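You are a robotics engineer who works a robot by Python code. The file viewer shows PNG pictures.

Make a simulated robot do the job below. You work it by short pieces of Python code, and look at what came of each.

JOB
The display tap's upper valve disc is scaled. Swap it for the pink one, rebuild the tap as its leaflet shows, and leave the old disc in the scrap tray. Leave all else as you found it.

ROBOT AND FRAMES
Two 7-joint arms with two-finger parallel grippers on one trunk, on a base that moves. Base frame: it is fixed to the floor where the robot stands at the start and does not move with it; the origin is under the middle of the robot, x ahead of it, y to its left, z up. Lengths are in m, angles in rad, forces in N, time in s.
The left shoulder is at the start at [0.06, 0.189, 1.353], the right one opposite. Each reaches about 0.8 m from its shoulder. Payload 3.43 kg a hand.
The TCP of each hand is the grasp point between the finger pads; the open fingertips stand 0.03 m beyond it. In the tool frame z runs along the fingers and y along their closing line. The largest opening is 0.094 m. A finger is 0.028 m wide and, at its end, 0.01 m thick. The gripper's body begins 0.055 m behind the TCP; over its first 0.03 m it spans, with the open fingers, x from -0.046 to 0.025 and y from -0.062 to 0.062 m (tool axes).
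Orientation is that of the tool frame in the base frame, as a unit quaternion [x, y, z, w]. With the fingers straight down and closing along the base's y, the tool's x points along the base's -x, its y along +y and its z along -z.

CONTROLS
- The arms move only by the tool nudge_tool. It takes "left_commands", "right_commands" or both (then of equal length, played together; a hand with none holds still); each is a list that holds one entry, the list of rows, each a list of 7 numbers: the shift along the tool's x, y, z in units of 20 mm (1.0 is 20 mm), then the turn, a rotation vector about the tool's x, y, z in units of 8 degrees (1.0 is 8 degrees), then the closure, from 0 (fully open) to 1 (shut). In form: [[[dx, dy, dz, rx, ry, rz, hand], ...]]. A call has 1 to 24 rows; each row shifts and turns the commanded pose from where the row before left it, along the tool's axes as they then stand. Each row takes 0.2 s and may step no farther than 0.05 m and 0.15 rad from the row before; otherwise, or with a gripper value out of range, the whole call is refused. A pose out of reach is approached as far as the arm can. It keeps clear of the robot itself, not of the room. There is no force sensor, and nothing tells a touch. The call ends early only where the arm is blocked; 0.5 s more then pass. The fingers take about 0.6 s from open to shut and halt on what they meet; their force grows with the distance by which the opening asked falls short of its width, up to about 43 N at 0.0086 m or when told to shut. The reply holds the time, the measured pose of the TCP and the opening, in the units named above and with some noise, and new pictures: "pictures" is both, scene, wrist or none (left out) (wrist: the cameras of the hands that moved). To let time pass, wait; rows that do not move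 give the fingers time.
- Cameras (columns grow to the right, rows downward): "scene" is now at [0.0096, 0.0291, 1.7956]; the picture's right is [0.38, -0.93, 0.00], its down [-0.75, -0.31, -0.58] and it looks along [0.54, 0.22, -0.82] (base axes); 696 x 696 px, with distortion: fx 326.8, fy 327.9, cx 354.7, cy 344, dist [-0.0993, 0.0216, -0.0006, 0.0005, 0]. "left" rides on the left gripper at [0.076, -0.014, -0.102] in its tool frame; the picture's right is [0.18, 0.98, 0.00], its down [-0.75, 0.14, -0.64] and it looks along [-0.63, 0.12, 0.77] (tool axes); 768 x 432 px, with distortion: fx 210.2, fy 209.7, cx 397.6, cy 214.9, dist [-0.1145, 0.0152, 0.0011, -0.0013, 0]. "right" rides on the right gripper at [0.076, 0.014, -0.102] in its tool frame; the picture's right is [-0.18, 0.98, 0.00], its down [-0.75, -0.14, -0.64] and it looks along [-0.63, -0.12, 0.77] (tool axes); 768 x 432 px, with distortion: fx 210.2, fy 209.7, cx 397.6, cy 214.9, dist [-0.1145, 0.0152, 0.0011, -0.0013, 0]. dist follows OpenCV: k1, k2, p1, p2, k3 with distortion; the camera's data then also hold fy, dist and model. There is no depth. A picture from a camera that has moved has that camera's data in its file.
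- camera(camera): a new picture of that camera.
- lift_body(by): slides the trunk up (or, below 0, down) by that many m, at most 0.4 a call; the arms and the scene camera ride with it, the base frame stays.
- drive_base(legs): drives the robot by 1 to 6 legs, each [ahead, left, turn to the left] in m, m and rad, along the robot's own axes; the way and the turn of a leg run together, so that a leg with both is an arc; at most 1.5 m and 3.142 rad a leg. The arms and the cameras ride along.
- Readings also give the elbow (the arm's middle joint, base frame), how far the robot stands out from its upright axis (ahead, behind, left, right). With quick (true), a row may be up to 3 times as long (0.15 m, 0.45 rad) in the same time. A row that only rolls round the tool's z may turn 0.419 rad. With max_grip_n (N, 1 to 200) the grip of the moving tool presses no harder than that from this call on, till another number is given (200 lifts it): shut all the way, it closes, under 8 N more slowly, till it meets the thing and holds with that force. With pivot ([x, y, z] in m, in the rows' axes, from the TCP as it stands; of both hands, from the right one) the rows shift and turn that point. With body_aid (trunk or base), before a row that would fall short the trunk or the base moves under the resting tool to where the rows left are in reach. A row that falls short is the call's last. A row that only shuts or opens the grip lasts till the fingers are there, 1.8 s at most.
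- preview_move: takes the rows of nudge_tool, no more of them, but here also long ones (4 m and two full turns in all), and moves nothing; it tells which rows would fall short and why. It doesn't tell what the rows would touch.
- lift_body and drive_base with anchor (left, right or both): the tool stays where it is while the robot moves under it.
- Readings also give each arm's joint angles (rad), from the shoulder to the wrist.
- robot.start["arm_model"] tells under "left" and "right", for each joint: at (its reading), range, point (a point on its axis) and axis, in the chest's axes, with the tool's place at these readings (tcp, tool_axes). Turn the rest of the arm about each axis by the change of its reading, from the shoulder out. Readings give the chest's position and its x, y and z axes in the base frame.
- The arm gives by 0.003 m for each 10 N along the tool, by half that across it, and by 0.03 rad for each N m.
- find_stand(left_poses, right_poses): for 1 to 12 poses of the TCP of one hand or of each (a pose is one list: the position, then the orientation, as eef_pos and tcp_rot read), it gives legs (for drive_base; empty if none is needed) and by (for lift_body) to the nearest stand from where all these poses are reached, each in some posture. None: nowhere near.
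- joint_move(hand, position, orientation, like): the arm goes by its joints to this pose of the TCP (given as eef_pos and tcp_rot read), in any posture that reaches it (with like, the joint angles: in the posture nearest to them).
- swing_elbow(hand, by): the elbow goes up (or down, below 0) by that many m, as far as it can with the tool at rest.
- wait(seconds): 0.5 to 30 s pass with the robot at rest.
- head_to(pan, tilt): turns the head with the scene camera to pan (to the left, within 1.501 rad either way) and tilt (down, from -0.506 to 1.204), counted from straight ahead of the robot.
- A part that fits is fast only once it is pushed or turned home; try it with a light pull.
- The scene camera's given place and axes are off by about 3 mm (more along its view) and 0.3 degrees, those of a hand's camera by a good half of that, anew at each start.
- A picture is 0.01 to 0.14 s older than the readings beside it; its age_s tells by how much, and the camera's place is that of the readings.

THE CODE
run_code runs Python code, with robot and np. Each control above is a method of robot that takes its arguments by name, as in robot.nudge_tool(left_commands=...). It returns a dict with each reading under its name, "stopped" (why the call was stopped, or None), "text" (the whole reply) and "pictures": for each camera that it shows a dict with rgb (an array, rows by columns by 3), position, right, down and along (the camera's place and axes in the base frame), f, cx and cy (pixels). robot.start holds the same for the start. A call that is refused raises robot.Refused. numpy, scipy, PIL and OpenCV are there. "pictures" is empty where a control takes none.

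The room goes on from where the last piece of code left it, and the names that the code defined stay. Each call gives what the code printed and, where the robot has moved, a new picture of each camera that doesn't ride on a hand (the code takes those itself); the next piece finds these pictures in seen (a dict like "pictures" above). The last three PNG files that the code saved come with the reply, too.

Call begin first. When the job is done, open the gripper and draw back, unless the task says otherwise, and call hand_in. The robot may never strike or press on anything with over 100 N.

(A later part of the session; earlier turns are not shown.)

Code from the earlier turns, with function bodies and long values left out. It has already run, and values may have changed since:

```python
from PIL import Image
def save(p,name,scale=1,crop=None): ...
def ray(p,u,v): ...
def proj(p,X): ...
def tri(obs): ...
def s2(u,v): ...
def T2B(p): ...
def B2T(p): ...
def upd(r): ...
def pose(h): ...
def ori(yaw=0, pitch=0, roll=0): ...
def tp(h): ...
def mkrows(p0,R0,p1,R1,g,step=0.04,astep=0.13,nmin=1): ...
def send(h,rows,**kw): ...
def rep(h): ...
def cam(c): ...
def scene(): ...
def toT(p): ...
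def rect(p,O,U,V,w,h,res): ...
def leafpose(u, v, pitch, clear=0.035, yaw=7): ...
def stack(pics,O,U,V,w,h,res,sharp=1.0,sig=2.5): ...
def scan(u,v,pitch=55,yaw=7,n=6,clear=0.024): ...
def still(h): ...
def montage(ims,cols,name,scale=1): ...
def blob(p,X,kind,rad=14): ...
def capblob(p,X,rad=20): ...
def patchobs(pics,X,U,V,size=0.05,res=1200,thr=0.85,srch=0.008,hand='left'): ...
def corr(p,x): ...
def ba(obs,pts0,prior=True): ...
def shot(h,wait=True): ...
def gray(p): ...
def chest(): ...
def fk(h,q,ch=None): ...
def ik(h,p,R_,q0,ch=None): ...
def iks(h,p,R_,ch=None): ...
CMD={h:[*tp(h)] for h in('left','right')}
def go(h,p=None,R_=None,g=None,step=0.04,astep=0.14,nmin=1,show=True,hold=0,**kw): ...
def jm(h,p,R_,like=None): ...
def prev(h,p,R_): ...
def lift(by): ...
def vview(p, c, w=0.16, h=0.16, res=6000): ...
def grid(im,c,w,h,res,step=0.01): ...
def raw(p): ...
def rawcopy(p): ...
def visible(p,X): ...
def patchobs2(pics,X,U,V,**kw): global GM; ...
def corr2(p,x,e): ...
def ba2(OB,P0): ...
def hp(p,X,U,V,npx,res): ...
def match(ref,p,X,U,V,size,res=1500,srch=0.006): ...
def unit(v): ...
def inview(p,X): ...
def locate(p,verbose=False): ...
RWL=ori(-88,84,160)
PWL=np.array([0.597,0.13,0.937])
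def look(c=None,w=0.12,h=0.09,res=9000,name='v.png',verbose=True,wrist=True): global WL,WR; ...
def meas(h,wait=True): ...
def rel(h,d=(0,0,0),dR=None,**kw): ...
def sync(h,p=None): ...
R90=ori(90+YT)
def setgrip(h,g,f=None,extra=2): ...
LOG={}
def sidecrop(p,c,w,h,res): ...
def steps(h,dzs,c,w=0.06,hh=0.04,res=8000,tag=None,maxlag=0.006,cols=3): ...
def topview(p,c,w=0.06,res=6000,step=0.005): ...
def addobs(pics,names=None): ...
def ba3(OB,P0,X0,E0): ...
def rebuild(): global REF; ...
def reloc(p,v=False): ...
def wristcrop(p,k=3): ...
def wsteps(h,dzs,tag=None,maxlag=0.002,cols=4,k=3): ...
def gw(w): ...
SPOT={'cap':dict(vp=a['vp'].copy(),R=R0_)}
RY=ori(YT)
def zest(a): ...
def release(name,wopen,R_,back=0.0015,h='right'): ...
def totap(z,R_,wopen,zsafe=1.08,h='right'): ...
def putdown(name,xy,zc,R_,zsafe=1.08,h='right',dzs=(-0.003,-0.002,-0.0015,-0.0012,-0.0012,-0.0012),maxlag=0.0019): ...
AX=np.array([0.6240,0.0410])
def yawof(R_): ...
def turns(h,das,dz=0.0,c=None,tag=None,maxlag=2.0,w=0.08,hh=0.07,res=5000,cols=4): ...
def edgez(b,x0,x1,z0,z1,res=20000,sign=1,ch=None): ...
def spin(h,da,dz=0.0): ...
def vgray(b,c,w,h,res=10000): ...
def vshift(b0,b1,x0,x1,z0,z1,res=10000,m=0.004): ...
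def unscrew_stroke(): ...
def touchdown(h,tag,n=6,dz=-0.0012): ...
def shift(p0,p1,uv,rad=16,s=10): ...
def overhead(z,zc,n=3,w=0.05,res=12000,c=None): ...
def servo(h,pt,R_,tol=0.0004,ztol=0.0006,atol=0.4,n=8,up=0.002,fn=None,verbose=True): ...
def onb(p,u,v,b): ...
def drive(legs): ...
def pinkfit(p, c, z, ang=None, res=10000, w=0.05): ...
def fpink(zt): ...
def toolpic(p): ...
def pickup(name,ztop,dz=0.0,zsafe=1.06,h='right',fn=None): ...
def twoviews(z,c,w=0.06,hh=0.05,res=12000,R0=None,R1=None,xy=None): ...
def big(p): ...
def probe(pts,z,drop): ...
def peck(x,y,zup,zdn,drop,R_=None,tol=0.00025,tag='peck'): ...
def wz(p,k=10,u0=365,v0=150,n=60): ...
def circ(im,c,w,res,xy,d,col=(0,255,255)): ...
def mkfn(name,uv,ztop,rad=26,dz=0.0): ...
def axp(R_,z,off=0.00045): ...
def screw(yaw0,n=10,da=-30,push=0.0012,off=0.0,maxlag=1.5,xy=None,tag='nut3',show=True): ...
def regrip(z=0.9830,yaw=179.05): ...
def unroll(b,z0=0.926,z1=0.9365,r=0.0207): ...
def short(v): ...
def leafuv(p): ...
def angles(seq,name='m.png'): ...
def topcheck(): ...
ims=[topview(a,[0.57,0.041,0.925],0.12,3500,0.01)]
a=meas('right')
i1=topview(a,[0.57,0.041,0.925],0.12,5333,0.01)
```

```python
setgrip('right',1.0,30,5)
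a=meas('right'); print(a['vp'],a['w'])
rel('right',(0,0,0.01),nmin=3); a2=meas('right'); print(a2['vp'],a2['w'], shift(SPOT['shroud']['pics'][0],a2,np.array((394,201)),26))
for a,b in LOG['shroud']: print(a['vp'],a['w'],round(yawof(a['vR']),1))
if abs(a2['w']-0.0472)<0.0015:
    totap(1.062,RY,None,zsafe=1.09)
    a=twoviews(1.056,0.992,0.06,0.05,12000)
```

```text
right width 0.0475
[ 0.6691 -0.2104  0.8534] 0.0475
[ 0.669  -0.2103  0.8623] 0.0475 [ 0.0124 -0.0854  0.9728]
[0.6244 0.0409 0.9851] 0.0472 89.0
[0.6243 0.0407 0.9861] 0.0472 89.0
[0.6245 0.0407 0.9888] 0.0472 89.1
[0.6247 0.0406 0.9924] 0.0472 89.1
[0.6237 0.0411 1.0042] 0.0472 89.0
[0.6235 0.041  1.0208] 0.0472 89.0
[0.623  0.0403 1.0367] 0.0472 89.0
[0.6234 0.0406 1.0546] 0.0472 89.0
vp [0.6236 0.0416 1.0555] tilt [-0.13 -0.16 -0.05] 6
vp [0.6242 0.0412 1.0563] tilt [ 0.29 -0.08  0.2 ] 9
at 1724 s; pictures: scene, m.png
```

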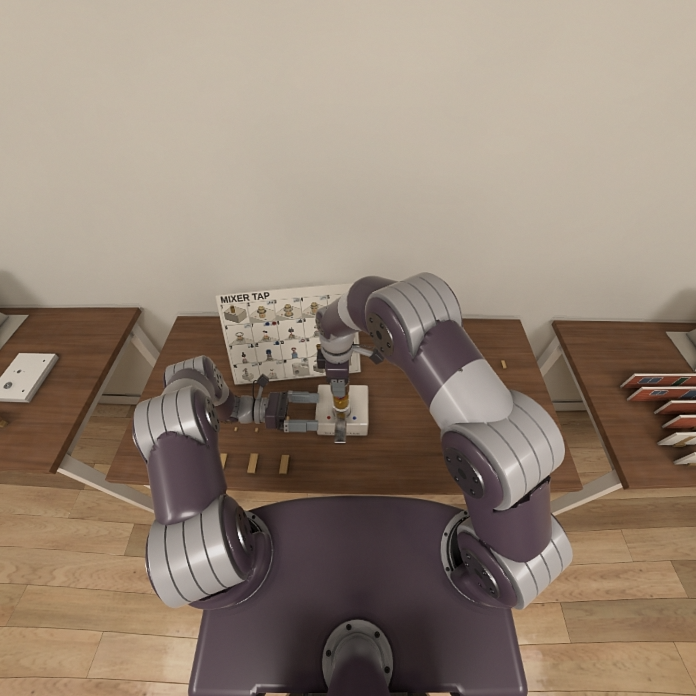

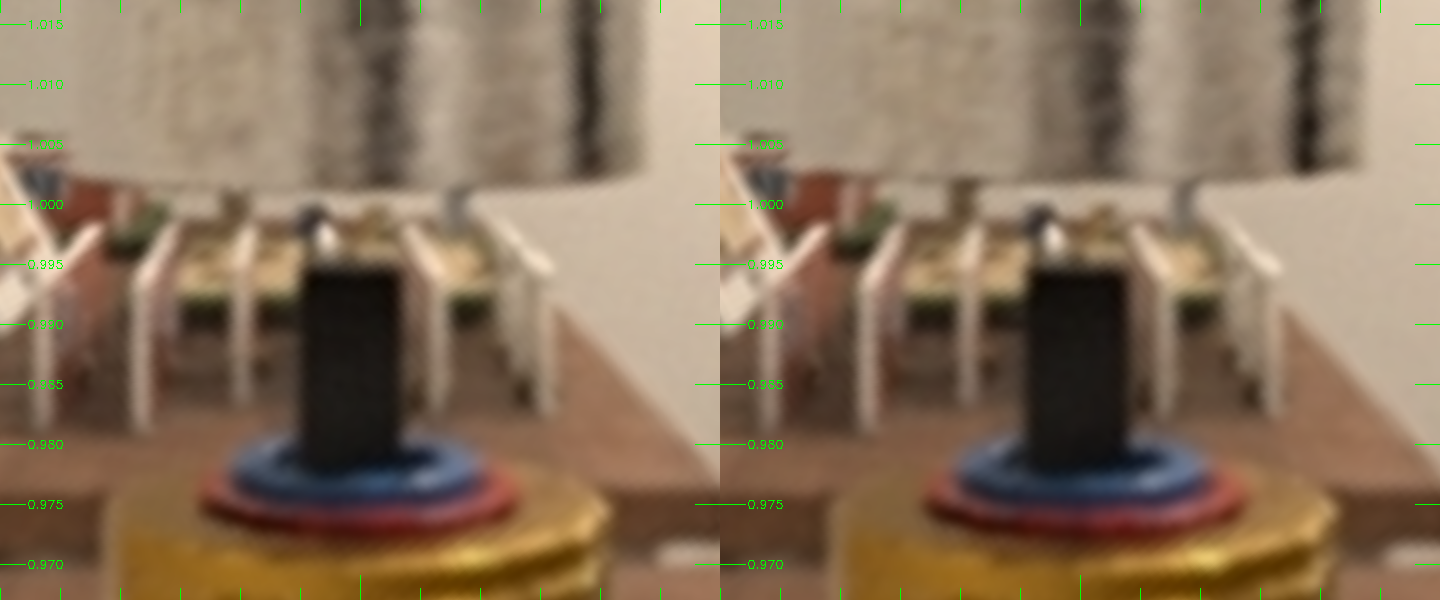

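```python
go('right',[0.6242,0.0409,1.033],R90,show=False,nmin=5)
p=servo('right',[0.6242,0.0409,1.0315],R90,tol=0.0004,ztol=0.001,n=6,up=0.002)
steps('right',[-0.003,-0.003,-0.006,-0.01,-0.01,-0.008],[*AX,0.96],w=0.07,hh=0.08,res=4500,tag='shroud2',cols=6,maxlag=0.0016)
```

```text
servo 0 e [ 0.41  0.58 -1.89] deg [-0.36  0.08 -0.21] nf 8 
  servo 1 e [-1.05 -0.59  0.34] deg [-0.28  0.01 -0.24] nf 10 
  servo 2 e [ 0.09 -0.26  0.76] deg [ 0.29  0.06 -0.2 ] nf 8 OK
cmd z 1.0285 vp [0.6236 0.041  1.0275] lag [ 0.6 -0.1  1. ] w 0.0475 tilt [-0.2  -0.04  0.22]
cmd z 1.0255 vp [0.6237 0.041  1.0251] lag [ 0.5 -0.1  0.4] w 0.0475 tilt [-0.19 -0.1   0.23]
cmd z 1.0195 vp [0.6232 0.0412 1.0188] lag [ 1.  -0.3  0.7] w 0.0475 tilt [-0.17 -0.06  0.24]
cmd z 1.0095 vp [0.6232 0.0411 1.009 ] lag [ 1.  -0.2  0.5] w 0.0475 tilt [-0.21 -0.02  0.21]
cmd z 0.9995 vp [0.6237 0.0415 0.9989] lag [ 0.5 -0.6  0.6] w 0.0475 tilt [-0.34  0.07  0.19]
cmd z 0.9915 vp [0.6238 0.0414 0.9912] lag [ 0.4 -0.5  0.3] w 0.0475 tilt [-0.26 -0.03  0.21]
at 1736 s; pictures: scene, m.png
```

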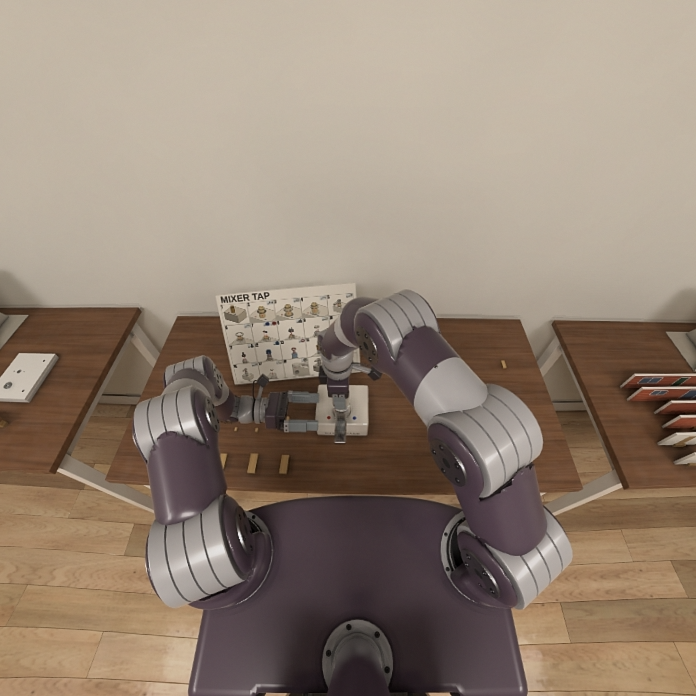

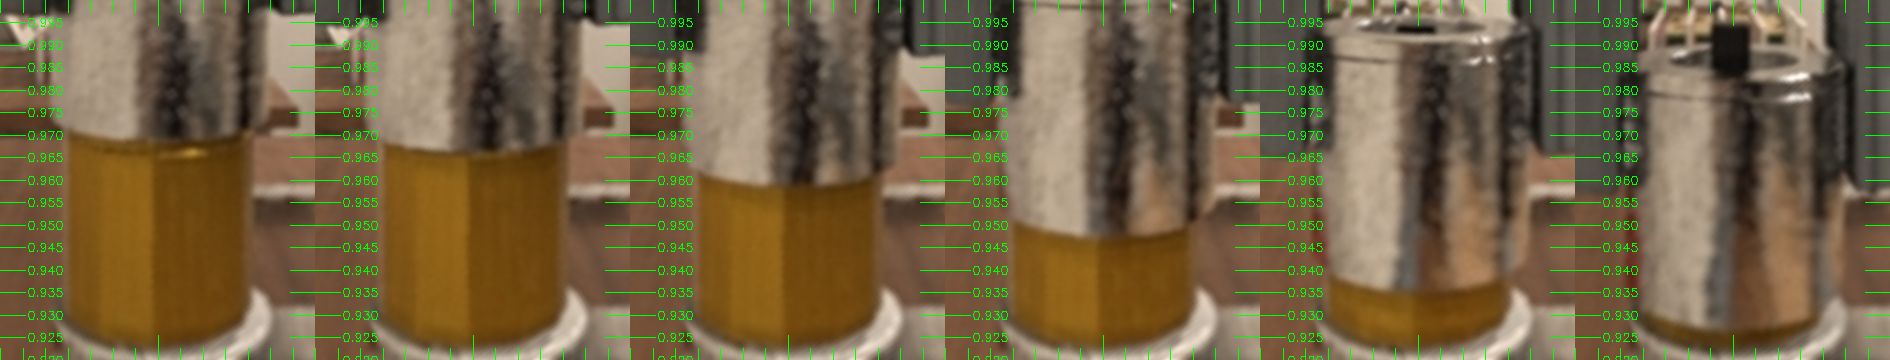

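```python
steps('right',[-0.003,-0.002,-0.0015,-0.0015,-0.0015],[*AX,0.96],w=0.07,hh=0.08,res=5000,tag='shroud2',cols=5,maxlag=0.0028)
```

```text
cmd z 0.9885 vp [0.624  0.0414 0.9877] lag [ 0.2 -0.5  0.8] w 0.0475 tilt [-0.28  0.01  0.2 ]
cmd z 0.9865 vp [0.6239 0.0412 0.9858] lag [ 0.3 -0.3  0.7] w 0.0475 tilt [-0.24 -0.06  0.22]
cmd z 0.9850 vp [0.624  0.0413 0.9853] lag [ 0.2 -0.4 -0.3] w 0.0475 tilt [-0.21 -0.14  0.22]
cmd z 0.9835 vp [0.6241 0.0409 0.985 ] lag [ 0.1  0.  -1.5] w 0.0475 tilt [-0.09 -0.09  0.18]
cmd z 0.9820 vp [0.6241 0.0409 0.985 ] lag [ 0.1 -0.  -3. ] w 0.0475 tilt [-0.12 -0.07  0.18]
lag limit
at 1741 s; pictures: scene, m.png
```

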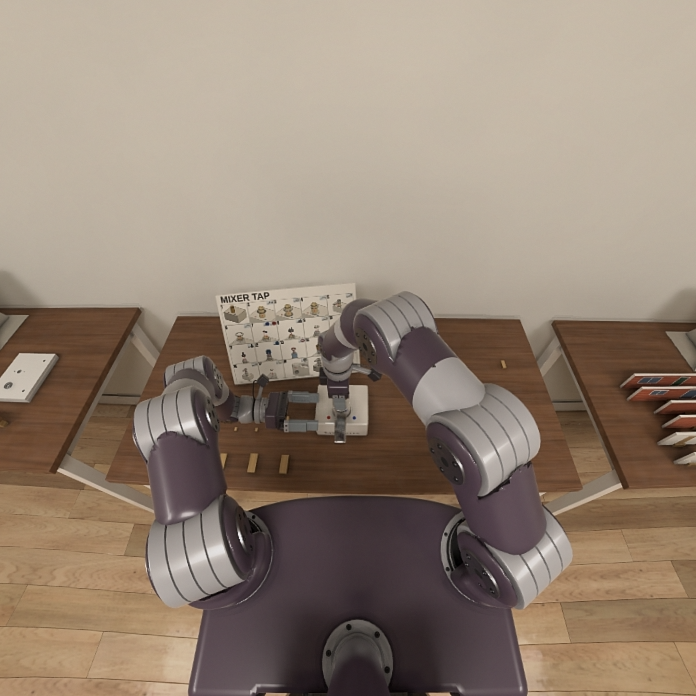

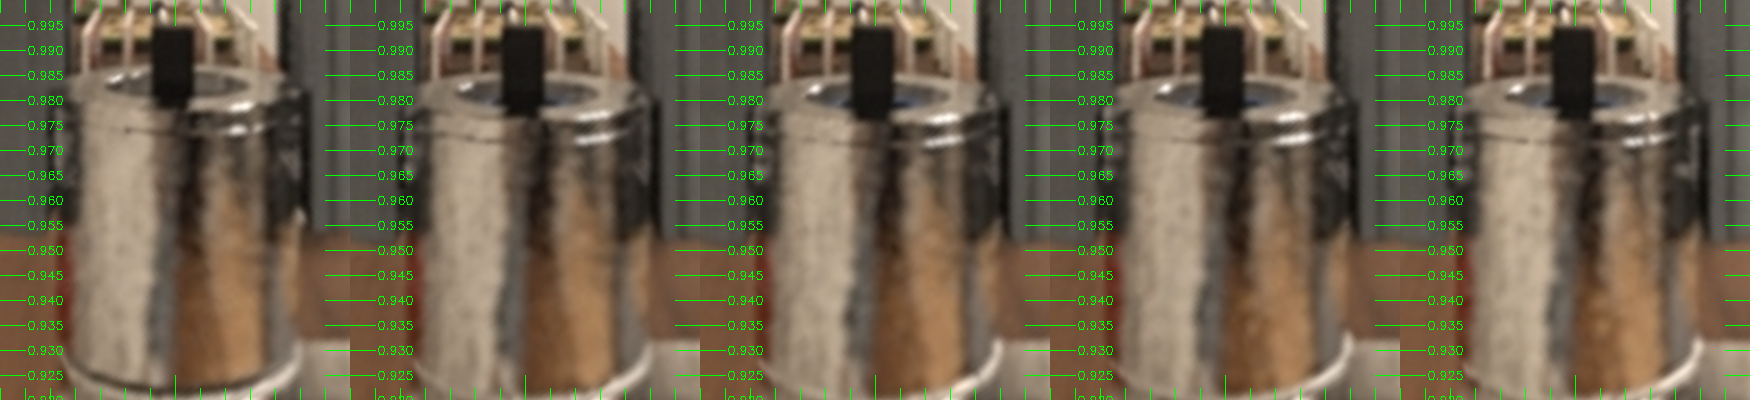

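```python
rel('right',(0,0,0.0028),nmin=2)
setgrip('right',gw(0.064),None,3)
sync('right'); go('right',[*AX,1.06],R90,show=False)
n=meas('left'); o2=LOG['lever'][-1][1]
montage([sidecrop(x,[*AX,0.96],0.07,0.09,8000) for x in (o2,n)],2,'s.png')
print('top',vshift(o2,n,-0.02,0.024,0.972,0.986))
ts=topcheck()
print({k:v for k,v in SPOT['lever'].items() if k!='pics'}); ref=SPOT['lever']['pics'][1]; print(ref['nf'],ref['vp'],ref['tp'])
def wc2(p,k=3): return np.array(Image.fromarray(p['rgb'][40:270,290:490]).resize((200*k,230*k),Image.LANCZOS))
save(np.hstack([wc2(LOG['lever'][0][0]),wc2(SPOT['lever']['pics'][0]),wc2(ref)]),'w.png')
for a,b in LOG['lever']: print(a['vp'],a['w'],round(yawof(a['vR']),1))
```

```text
right width 0.0645
top [-0.7  -0.1   0.85]
{'vp': array([ 0.5602, -0.398 ,  0.8303]), 'R': array([[-0.9999,  0.0166,  0.    ],
       [ 0.0166,  0.9999,  0.    ],
       [ 0.    ,  0.    , -1.    ]]), 'wopen': 0.062}
1 [ 0.5599 -0.3982  0.8305] [ 0.5602 -0.399   0.8292]
[0.624  0.0409 1.0132] 0.043 -1.0
[0.6243 0.0416 1.0149] 0.043 -1.0
[0.6233 0.0414 1.0166] 0.043 -1.0
[0.6238 0.0413 1.018 ] 0.043 -1.0
[0.6241 0.0422 1.0229] 0.043 -1.0
[0.6245 0.0413 1.0291] 0.043 -1.0
[0.6243 0.0409 1.0365] 0.043 -1.0
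at 1747 s; pictures: scene, s.png, m.png, w.png
```

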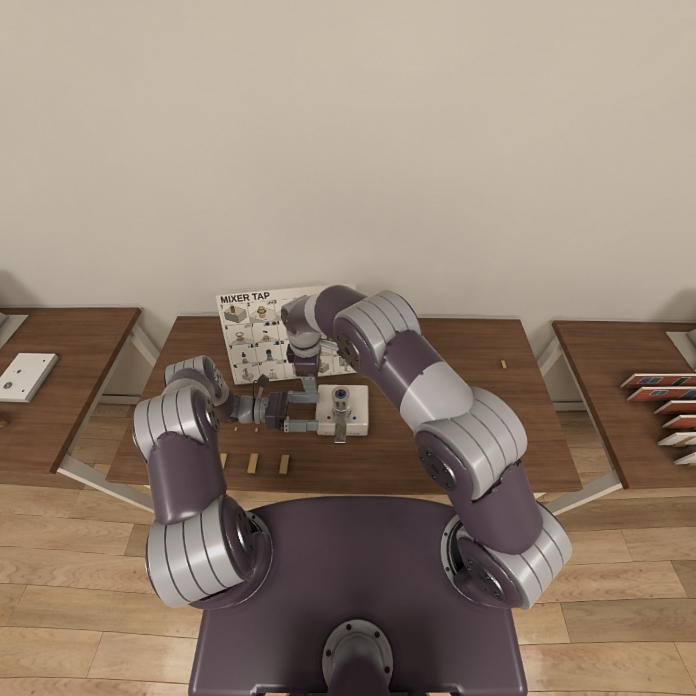

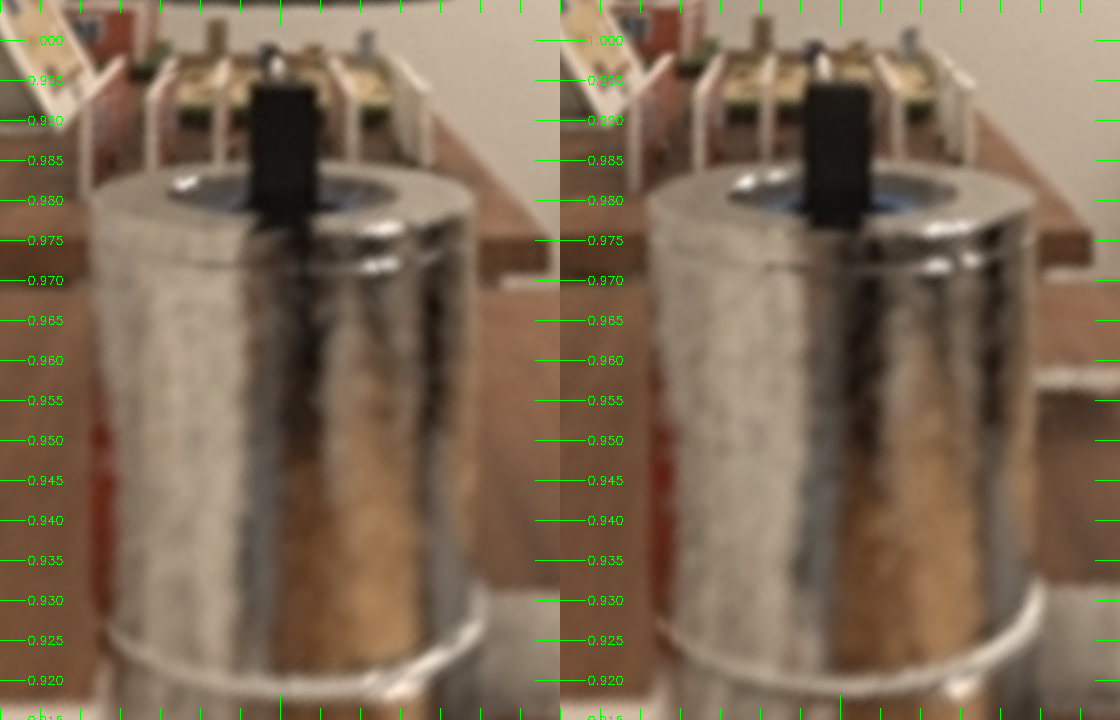

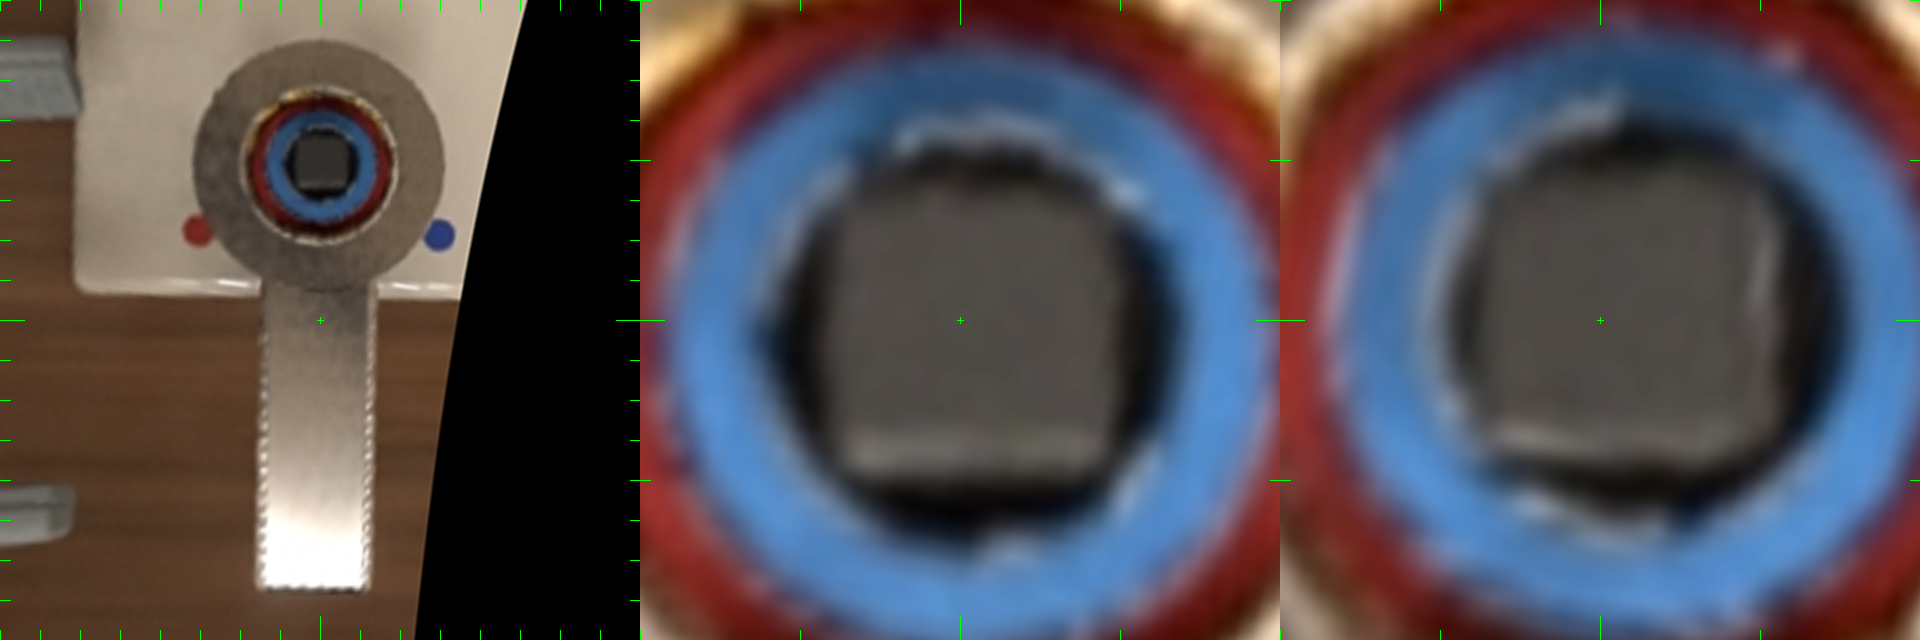

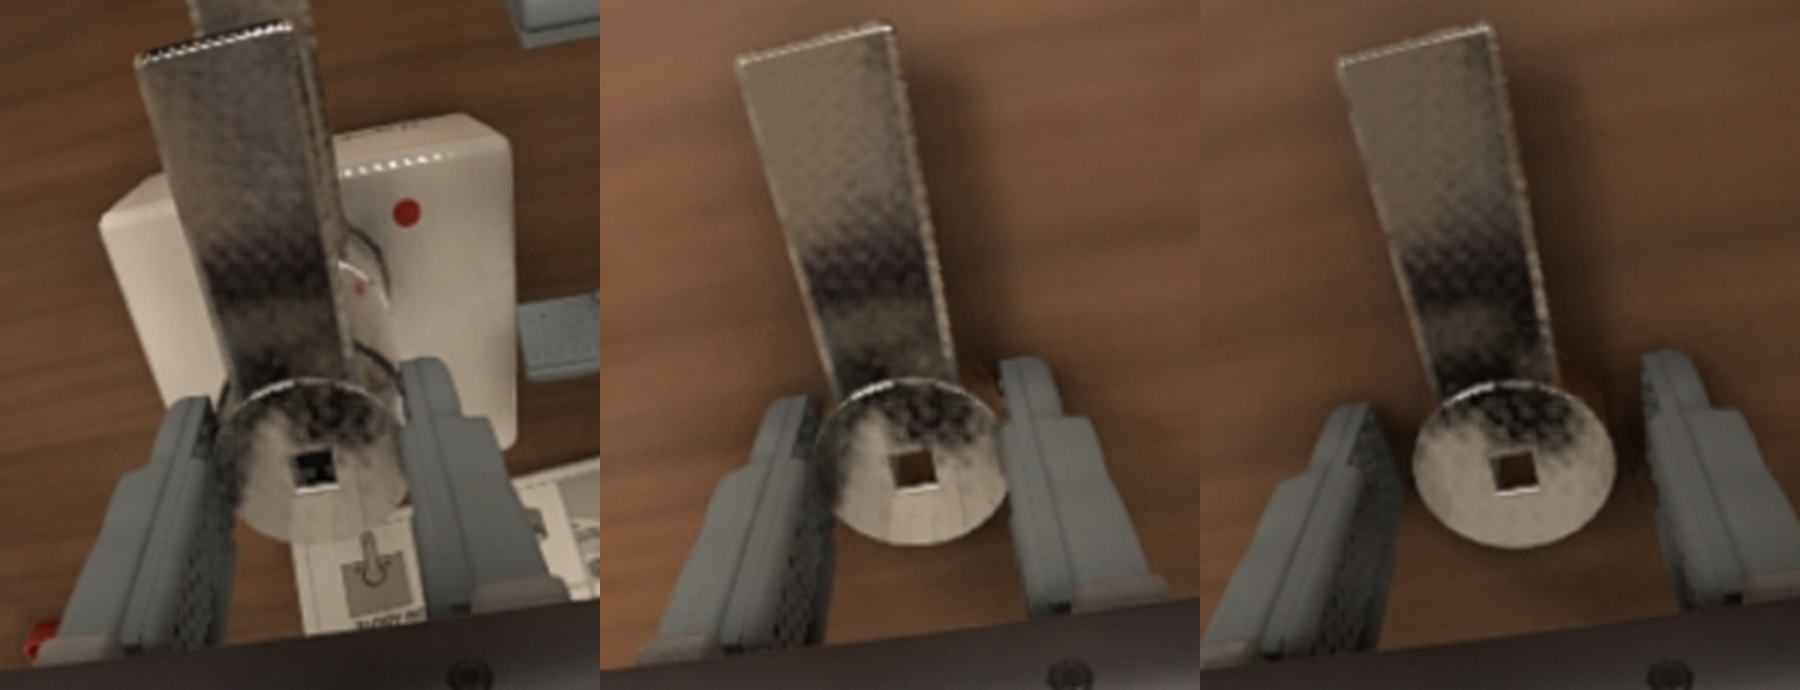

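```python
p=pickup('lever',0.82,fn=mkfn('lever',(395,197),0.8192,rad=30))
save(np.hstack([wc2(SPOT['lever']['pics'][1]),wc2(p)]),'m.png')
```

```text
servo 2 e [-1.04 -0.87 -0.01] deg [ 0.25  0.1  -0.07] nf 2 OK
   shift [-1.53 -2.22  0.96]
  servo 0 e [-0.05 -1.08 -2.84] deg [ 0.1  -0.09 -0.02] nf 1 
   shift [-0.14 -0.66  0.98]
  servo 1 e [-0.69  0.03  0.23] deg [ 0.16 -0.07 -0.08] nf 1 
   shift [-0.77 -1.    0.99]
  servo 2 e [-0.77 -0.38 -0.17] deg [ 0.15 -0.08 -0.09] nf 1 
   shift [-1.07 -0.69  0.97]
  servo 3 e [ 0.48 -0.88 -1.71] deg [ 0.19 -0.05 -0.03] nf 1 
   shift [-0.49 -1.04  0.98]
  servo 4 e [-0.73 -0.21 -0.23] deg [ 0.17 -0.11  0.02] nf 1 
   shift [-0.73 -0.71  0.98]
  servo 5 e [-0.57 -0.41 -0.14] deg [ 0.18 -0.1   0.01] nf 1 
   shift [0.18 0.3  0.99]
  servo 6 e [-0.27  0.16  0.74] deg [ 0.17 -0.17  0.07] nf 1 
   shift [-0.16 -0.65  0.98]
  servo 7 e [-0.13  0.   -0.59] deg [-0.39 -0.1  -0.01] nf 1 OK
at 1770 s; pictures: scene, m.png
```

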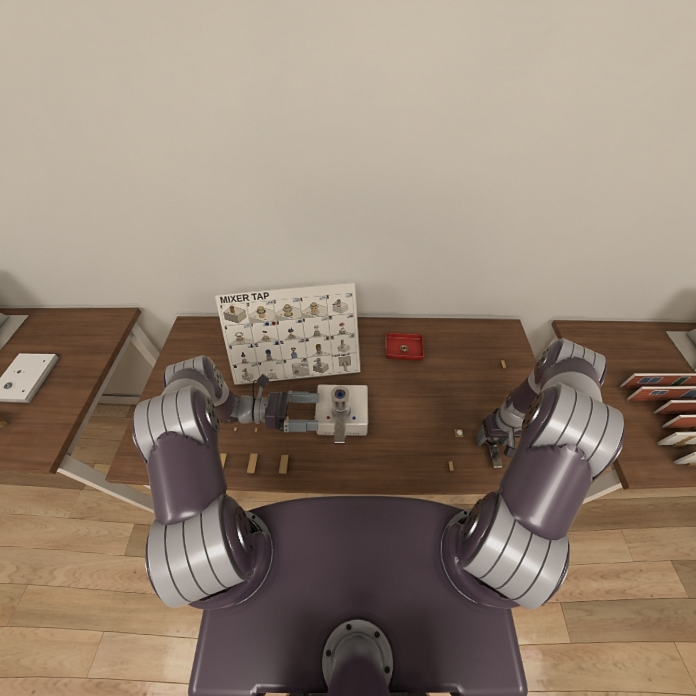

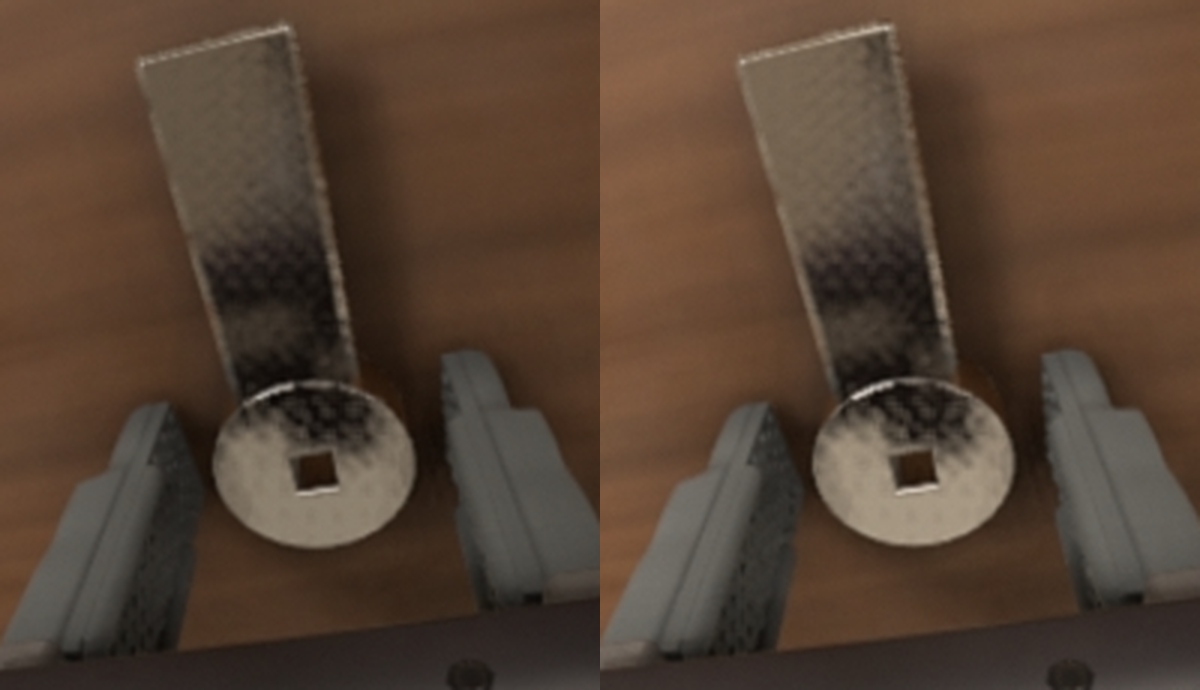

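```python
setgrip('right',1.0,35,5)
a=meas('right'); print(a['vp'],a['w'])
rel('right',(0,0,0.01),nmin=3); a2=meas('right'); r0=LOG['lever'][-1][0]
print(a2['vp'],a2['w'], shift(r0,a2,np.array((395,197)),12), shift(r0,a2,np.array((361,58)),20))
if abs(a2['w']-0.043)<0.0015:
    totap(1.042,RY,None,zsafe=1.08)
    a=servo('right',[0.6242,0.0408,1.036],RY,tol=0.0005,ztol=0.001,n=5,verbose=False); b=meas('left',False)
    print(a['vp'],shift(r0,a,np.array((395,197)),12), shift(r0,a,np.array((361,58)),20))
    save(np.hstack([wc2(r0),wc2(a)]),'w.png')
    montage([sidecrop(x,[0.61,0.041,1.0],0.11,0.06,8000) for x in (LOG['lever'][-1][1],b)],2,'m.png')
```

```text
right width 0.043
[ 0.5608 -0.3988  0.8307] 0.043
[ 0.5592 -0.3991  0.8406] 0.043 [0.297  0.7572 0.9209] [ 0.8189 -0.1908  0.7295]
  servo 4 e [-0.93 -0.63 -0.33] deg [-0.01 -0.07 -0.33] nf 5 
[0.6251 0.0414 1.0363] [-0.1192  0.6625  0.9735] [ 1.6603 -0.0562  0.9202]
at 1787 s; pictures: scene, w.png, m.png
```

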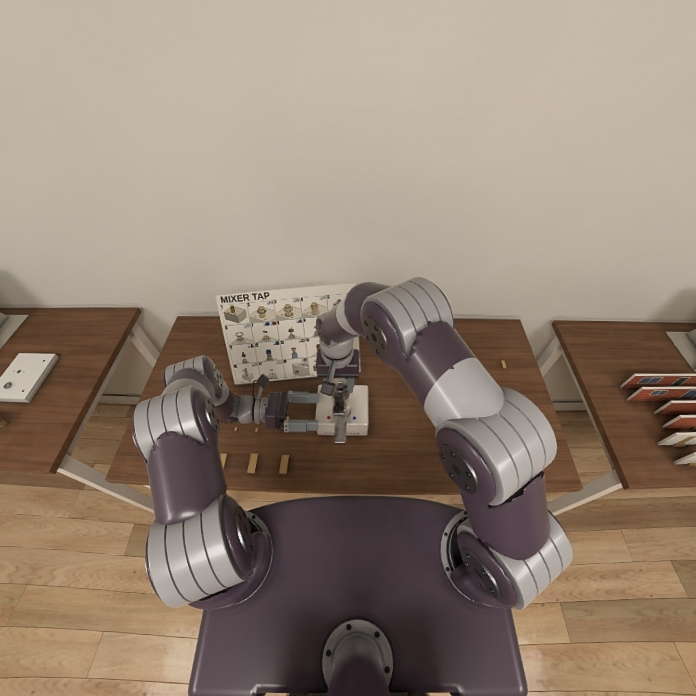

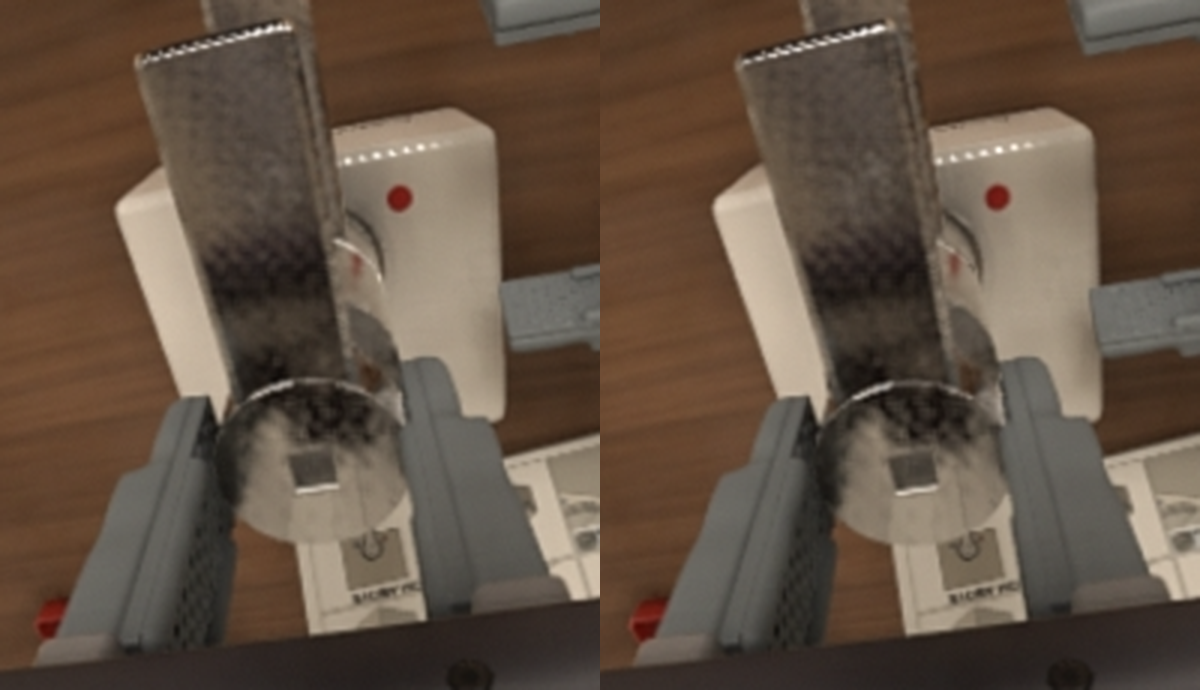

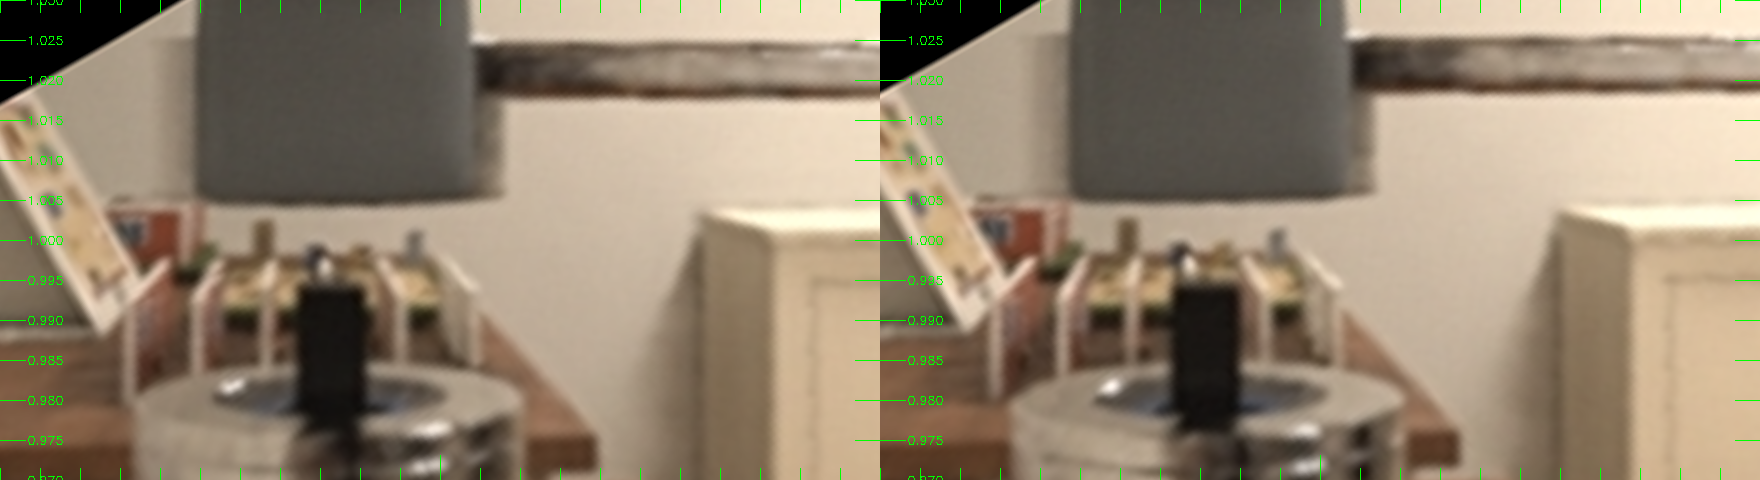

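```python
LOG['lever2']=[]
go('right',[0.6243,0.0408,1.029],RY,show=False,nmin=3)
for (x,y) in ((0.6243,0.0408),(0.6243,0.0403),(0.6243,0.0413),(0.6238,0.0408),(0.6248,0.0408)):
    d=peck(x,y,1.0288,1.0232,1.0245,R_=RY,tol=0.0003,tag='lever2')
    if d: break
montage([sidecrop(b,[0.62,0.041,0.995],0.07,0.05,6000) for a,b in LOG['lever2']],5,'m.png')
```

```text
servo 5 e [ 0.11 -0.92 -0.38] deg [ 0.17  0.2  -0.14] nf 5 
aim 0.6243 0.0408 -> vp [0.6246 0.0421 1.0251] w 0.043 
  servo 5 e [-0.01 -0.28 -0.27] deg [-0.29  0.14 -0.09] nf 5 OK
aim 0.6243 0.0403 -> vp [0.6239 0.0407 1.0235] w 0.043 DROP
at 1807 s; pictures: scene
```

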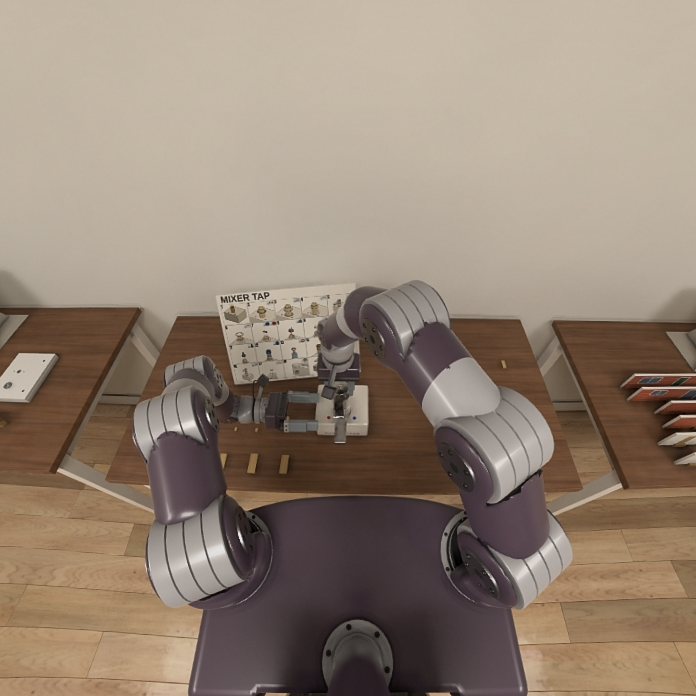

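```python
CMD['right'][0][:2]=CMD['right'][0][:2]
steps('right',[-0.003,-0.003,-0.002,-0.002,-0.0015,-0.0015],[0.62,0.041,0.995],w=0.07,hh=0.05,res=8000,tag='lever3',cols=3,maxlag=0.0025)
```

```text
cmd z 1.0202 vp [0.6256 0.0404 1.0204] lag [-1.3 -0.1 -0.2] w 0.043 tilt [0.29 0.04 0.13]
cmd z 1.0172 vp [0.6257 0.0404 1.0173] lag [-1.4 -0.1 -0.1] w 0.043 tilt [0.3  0.1  0.15]
cmd z 1.0152 vp [0.6245 0.0403 1.015 ] lag [-0.2  0.   0.2] w 0.043 tilt [ 0.31 -0.03  0.11]
cmd z 1.0132 vp [0.6244 0.0402 1.0131] lag [-0.1  0.1  0.1] w 0.043 tilt [ 0.32 -0.03  0.16]
cmd z 1.0117 vp [0.6238 0.0408 1.0135] lag [ 0.5 -0.5 -1.8] w 0.043 tilt [ 0.23 -0.02  0.14]
cmd z 1.0102 vp [0.6238 0.0408 1.0135] lag [ 0.5 -0.5 -3.3] w 0.043 tilt [ 0.23 -0.03  0.14]
lag limit
at 1815 s; pictures: scene, m.png
```

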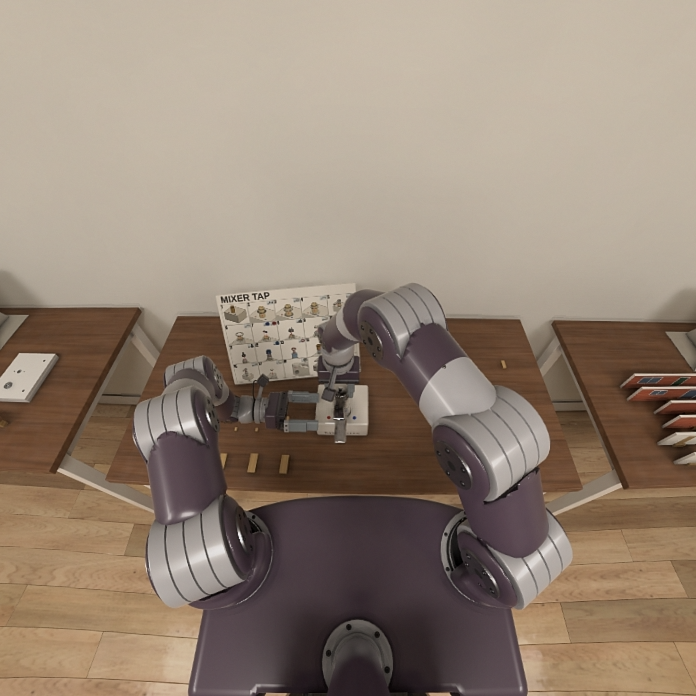

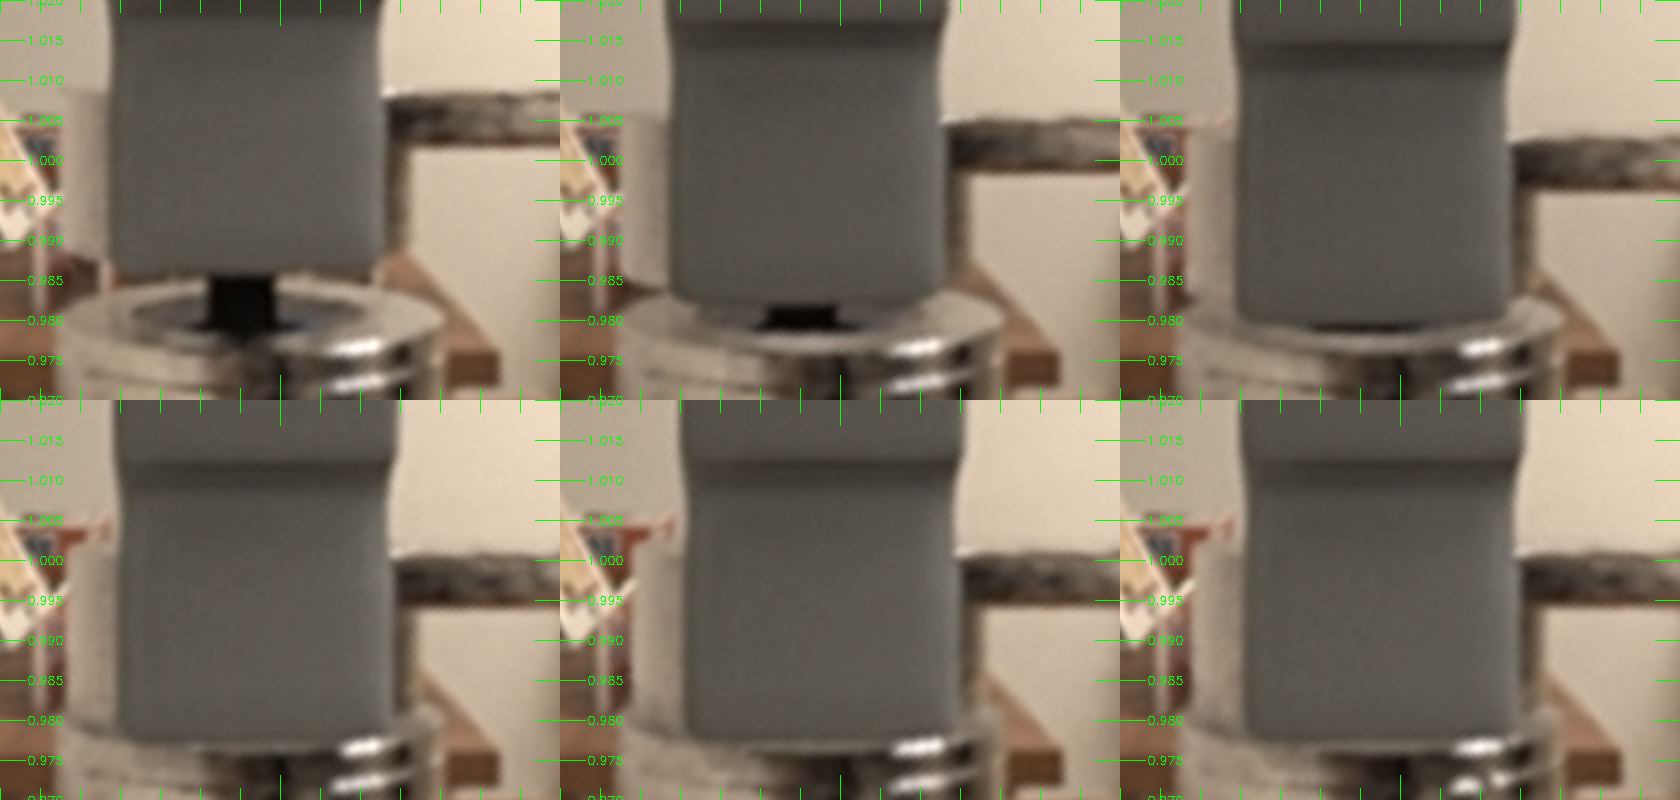

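```python
rel('right',(0,0,0.003),nmin=2)
setgrip('right',gw(0.060),None,3)
sync('right'); go('right',[*AX,1.07],RY,show=False)
n=meas('left'); o3=LOG['cap'][-1][1]; print(o3['position'],n['position'])
montage([sidecrop(x,[0.595,0.041,0.985],0.13,0.06,7000) for x in (o3,n)],2,'s.png')
print('handle',vshift(o3,n,0.025,0.04,0.990,1.004),'hub',vshift(o3,n,-0.022,0.022,0.984,1.004))
go('right',[*AX,1.07],R90,show=False)
ts=overhead(1.06,1.0015,n=2,w=0.056,res=11000)
montage([topview(ts[0],[0.59,0.041,1.0015],0.14,4571,0.01)]+[topview(t,[*AX,1.0015],0.02,32000,0.005) for t in ts],3,'m.png')
```

```text
right width 0.0602
[0.6301 0.228  1.015 ] [0.6326 0.2253 1.0159]
handle [-0.2   0.1   0.95] hub [0.   0.2  0.82]
at 1824 s; pictures: scene, s.png, m.png
```

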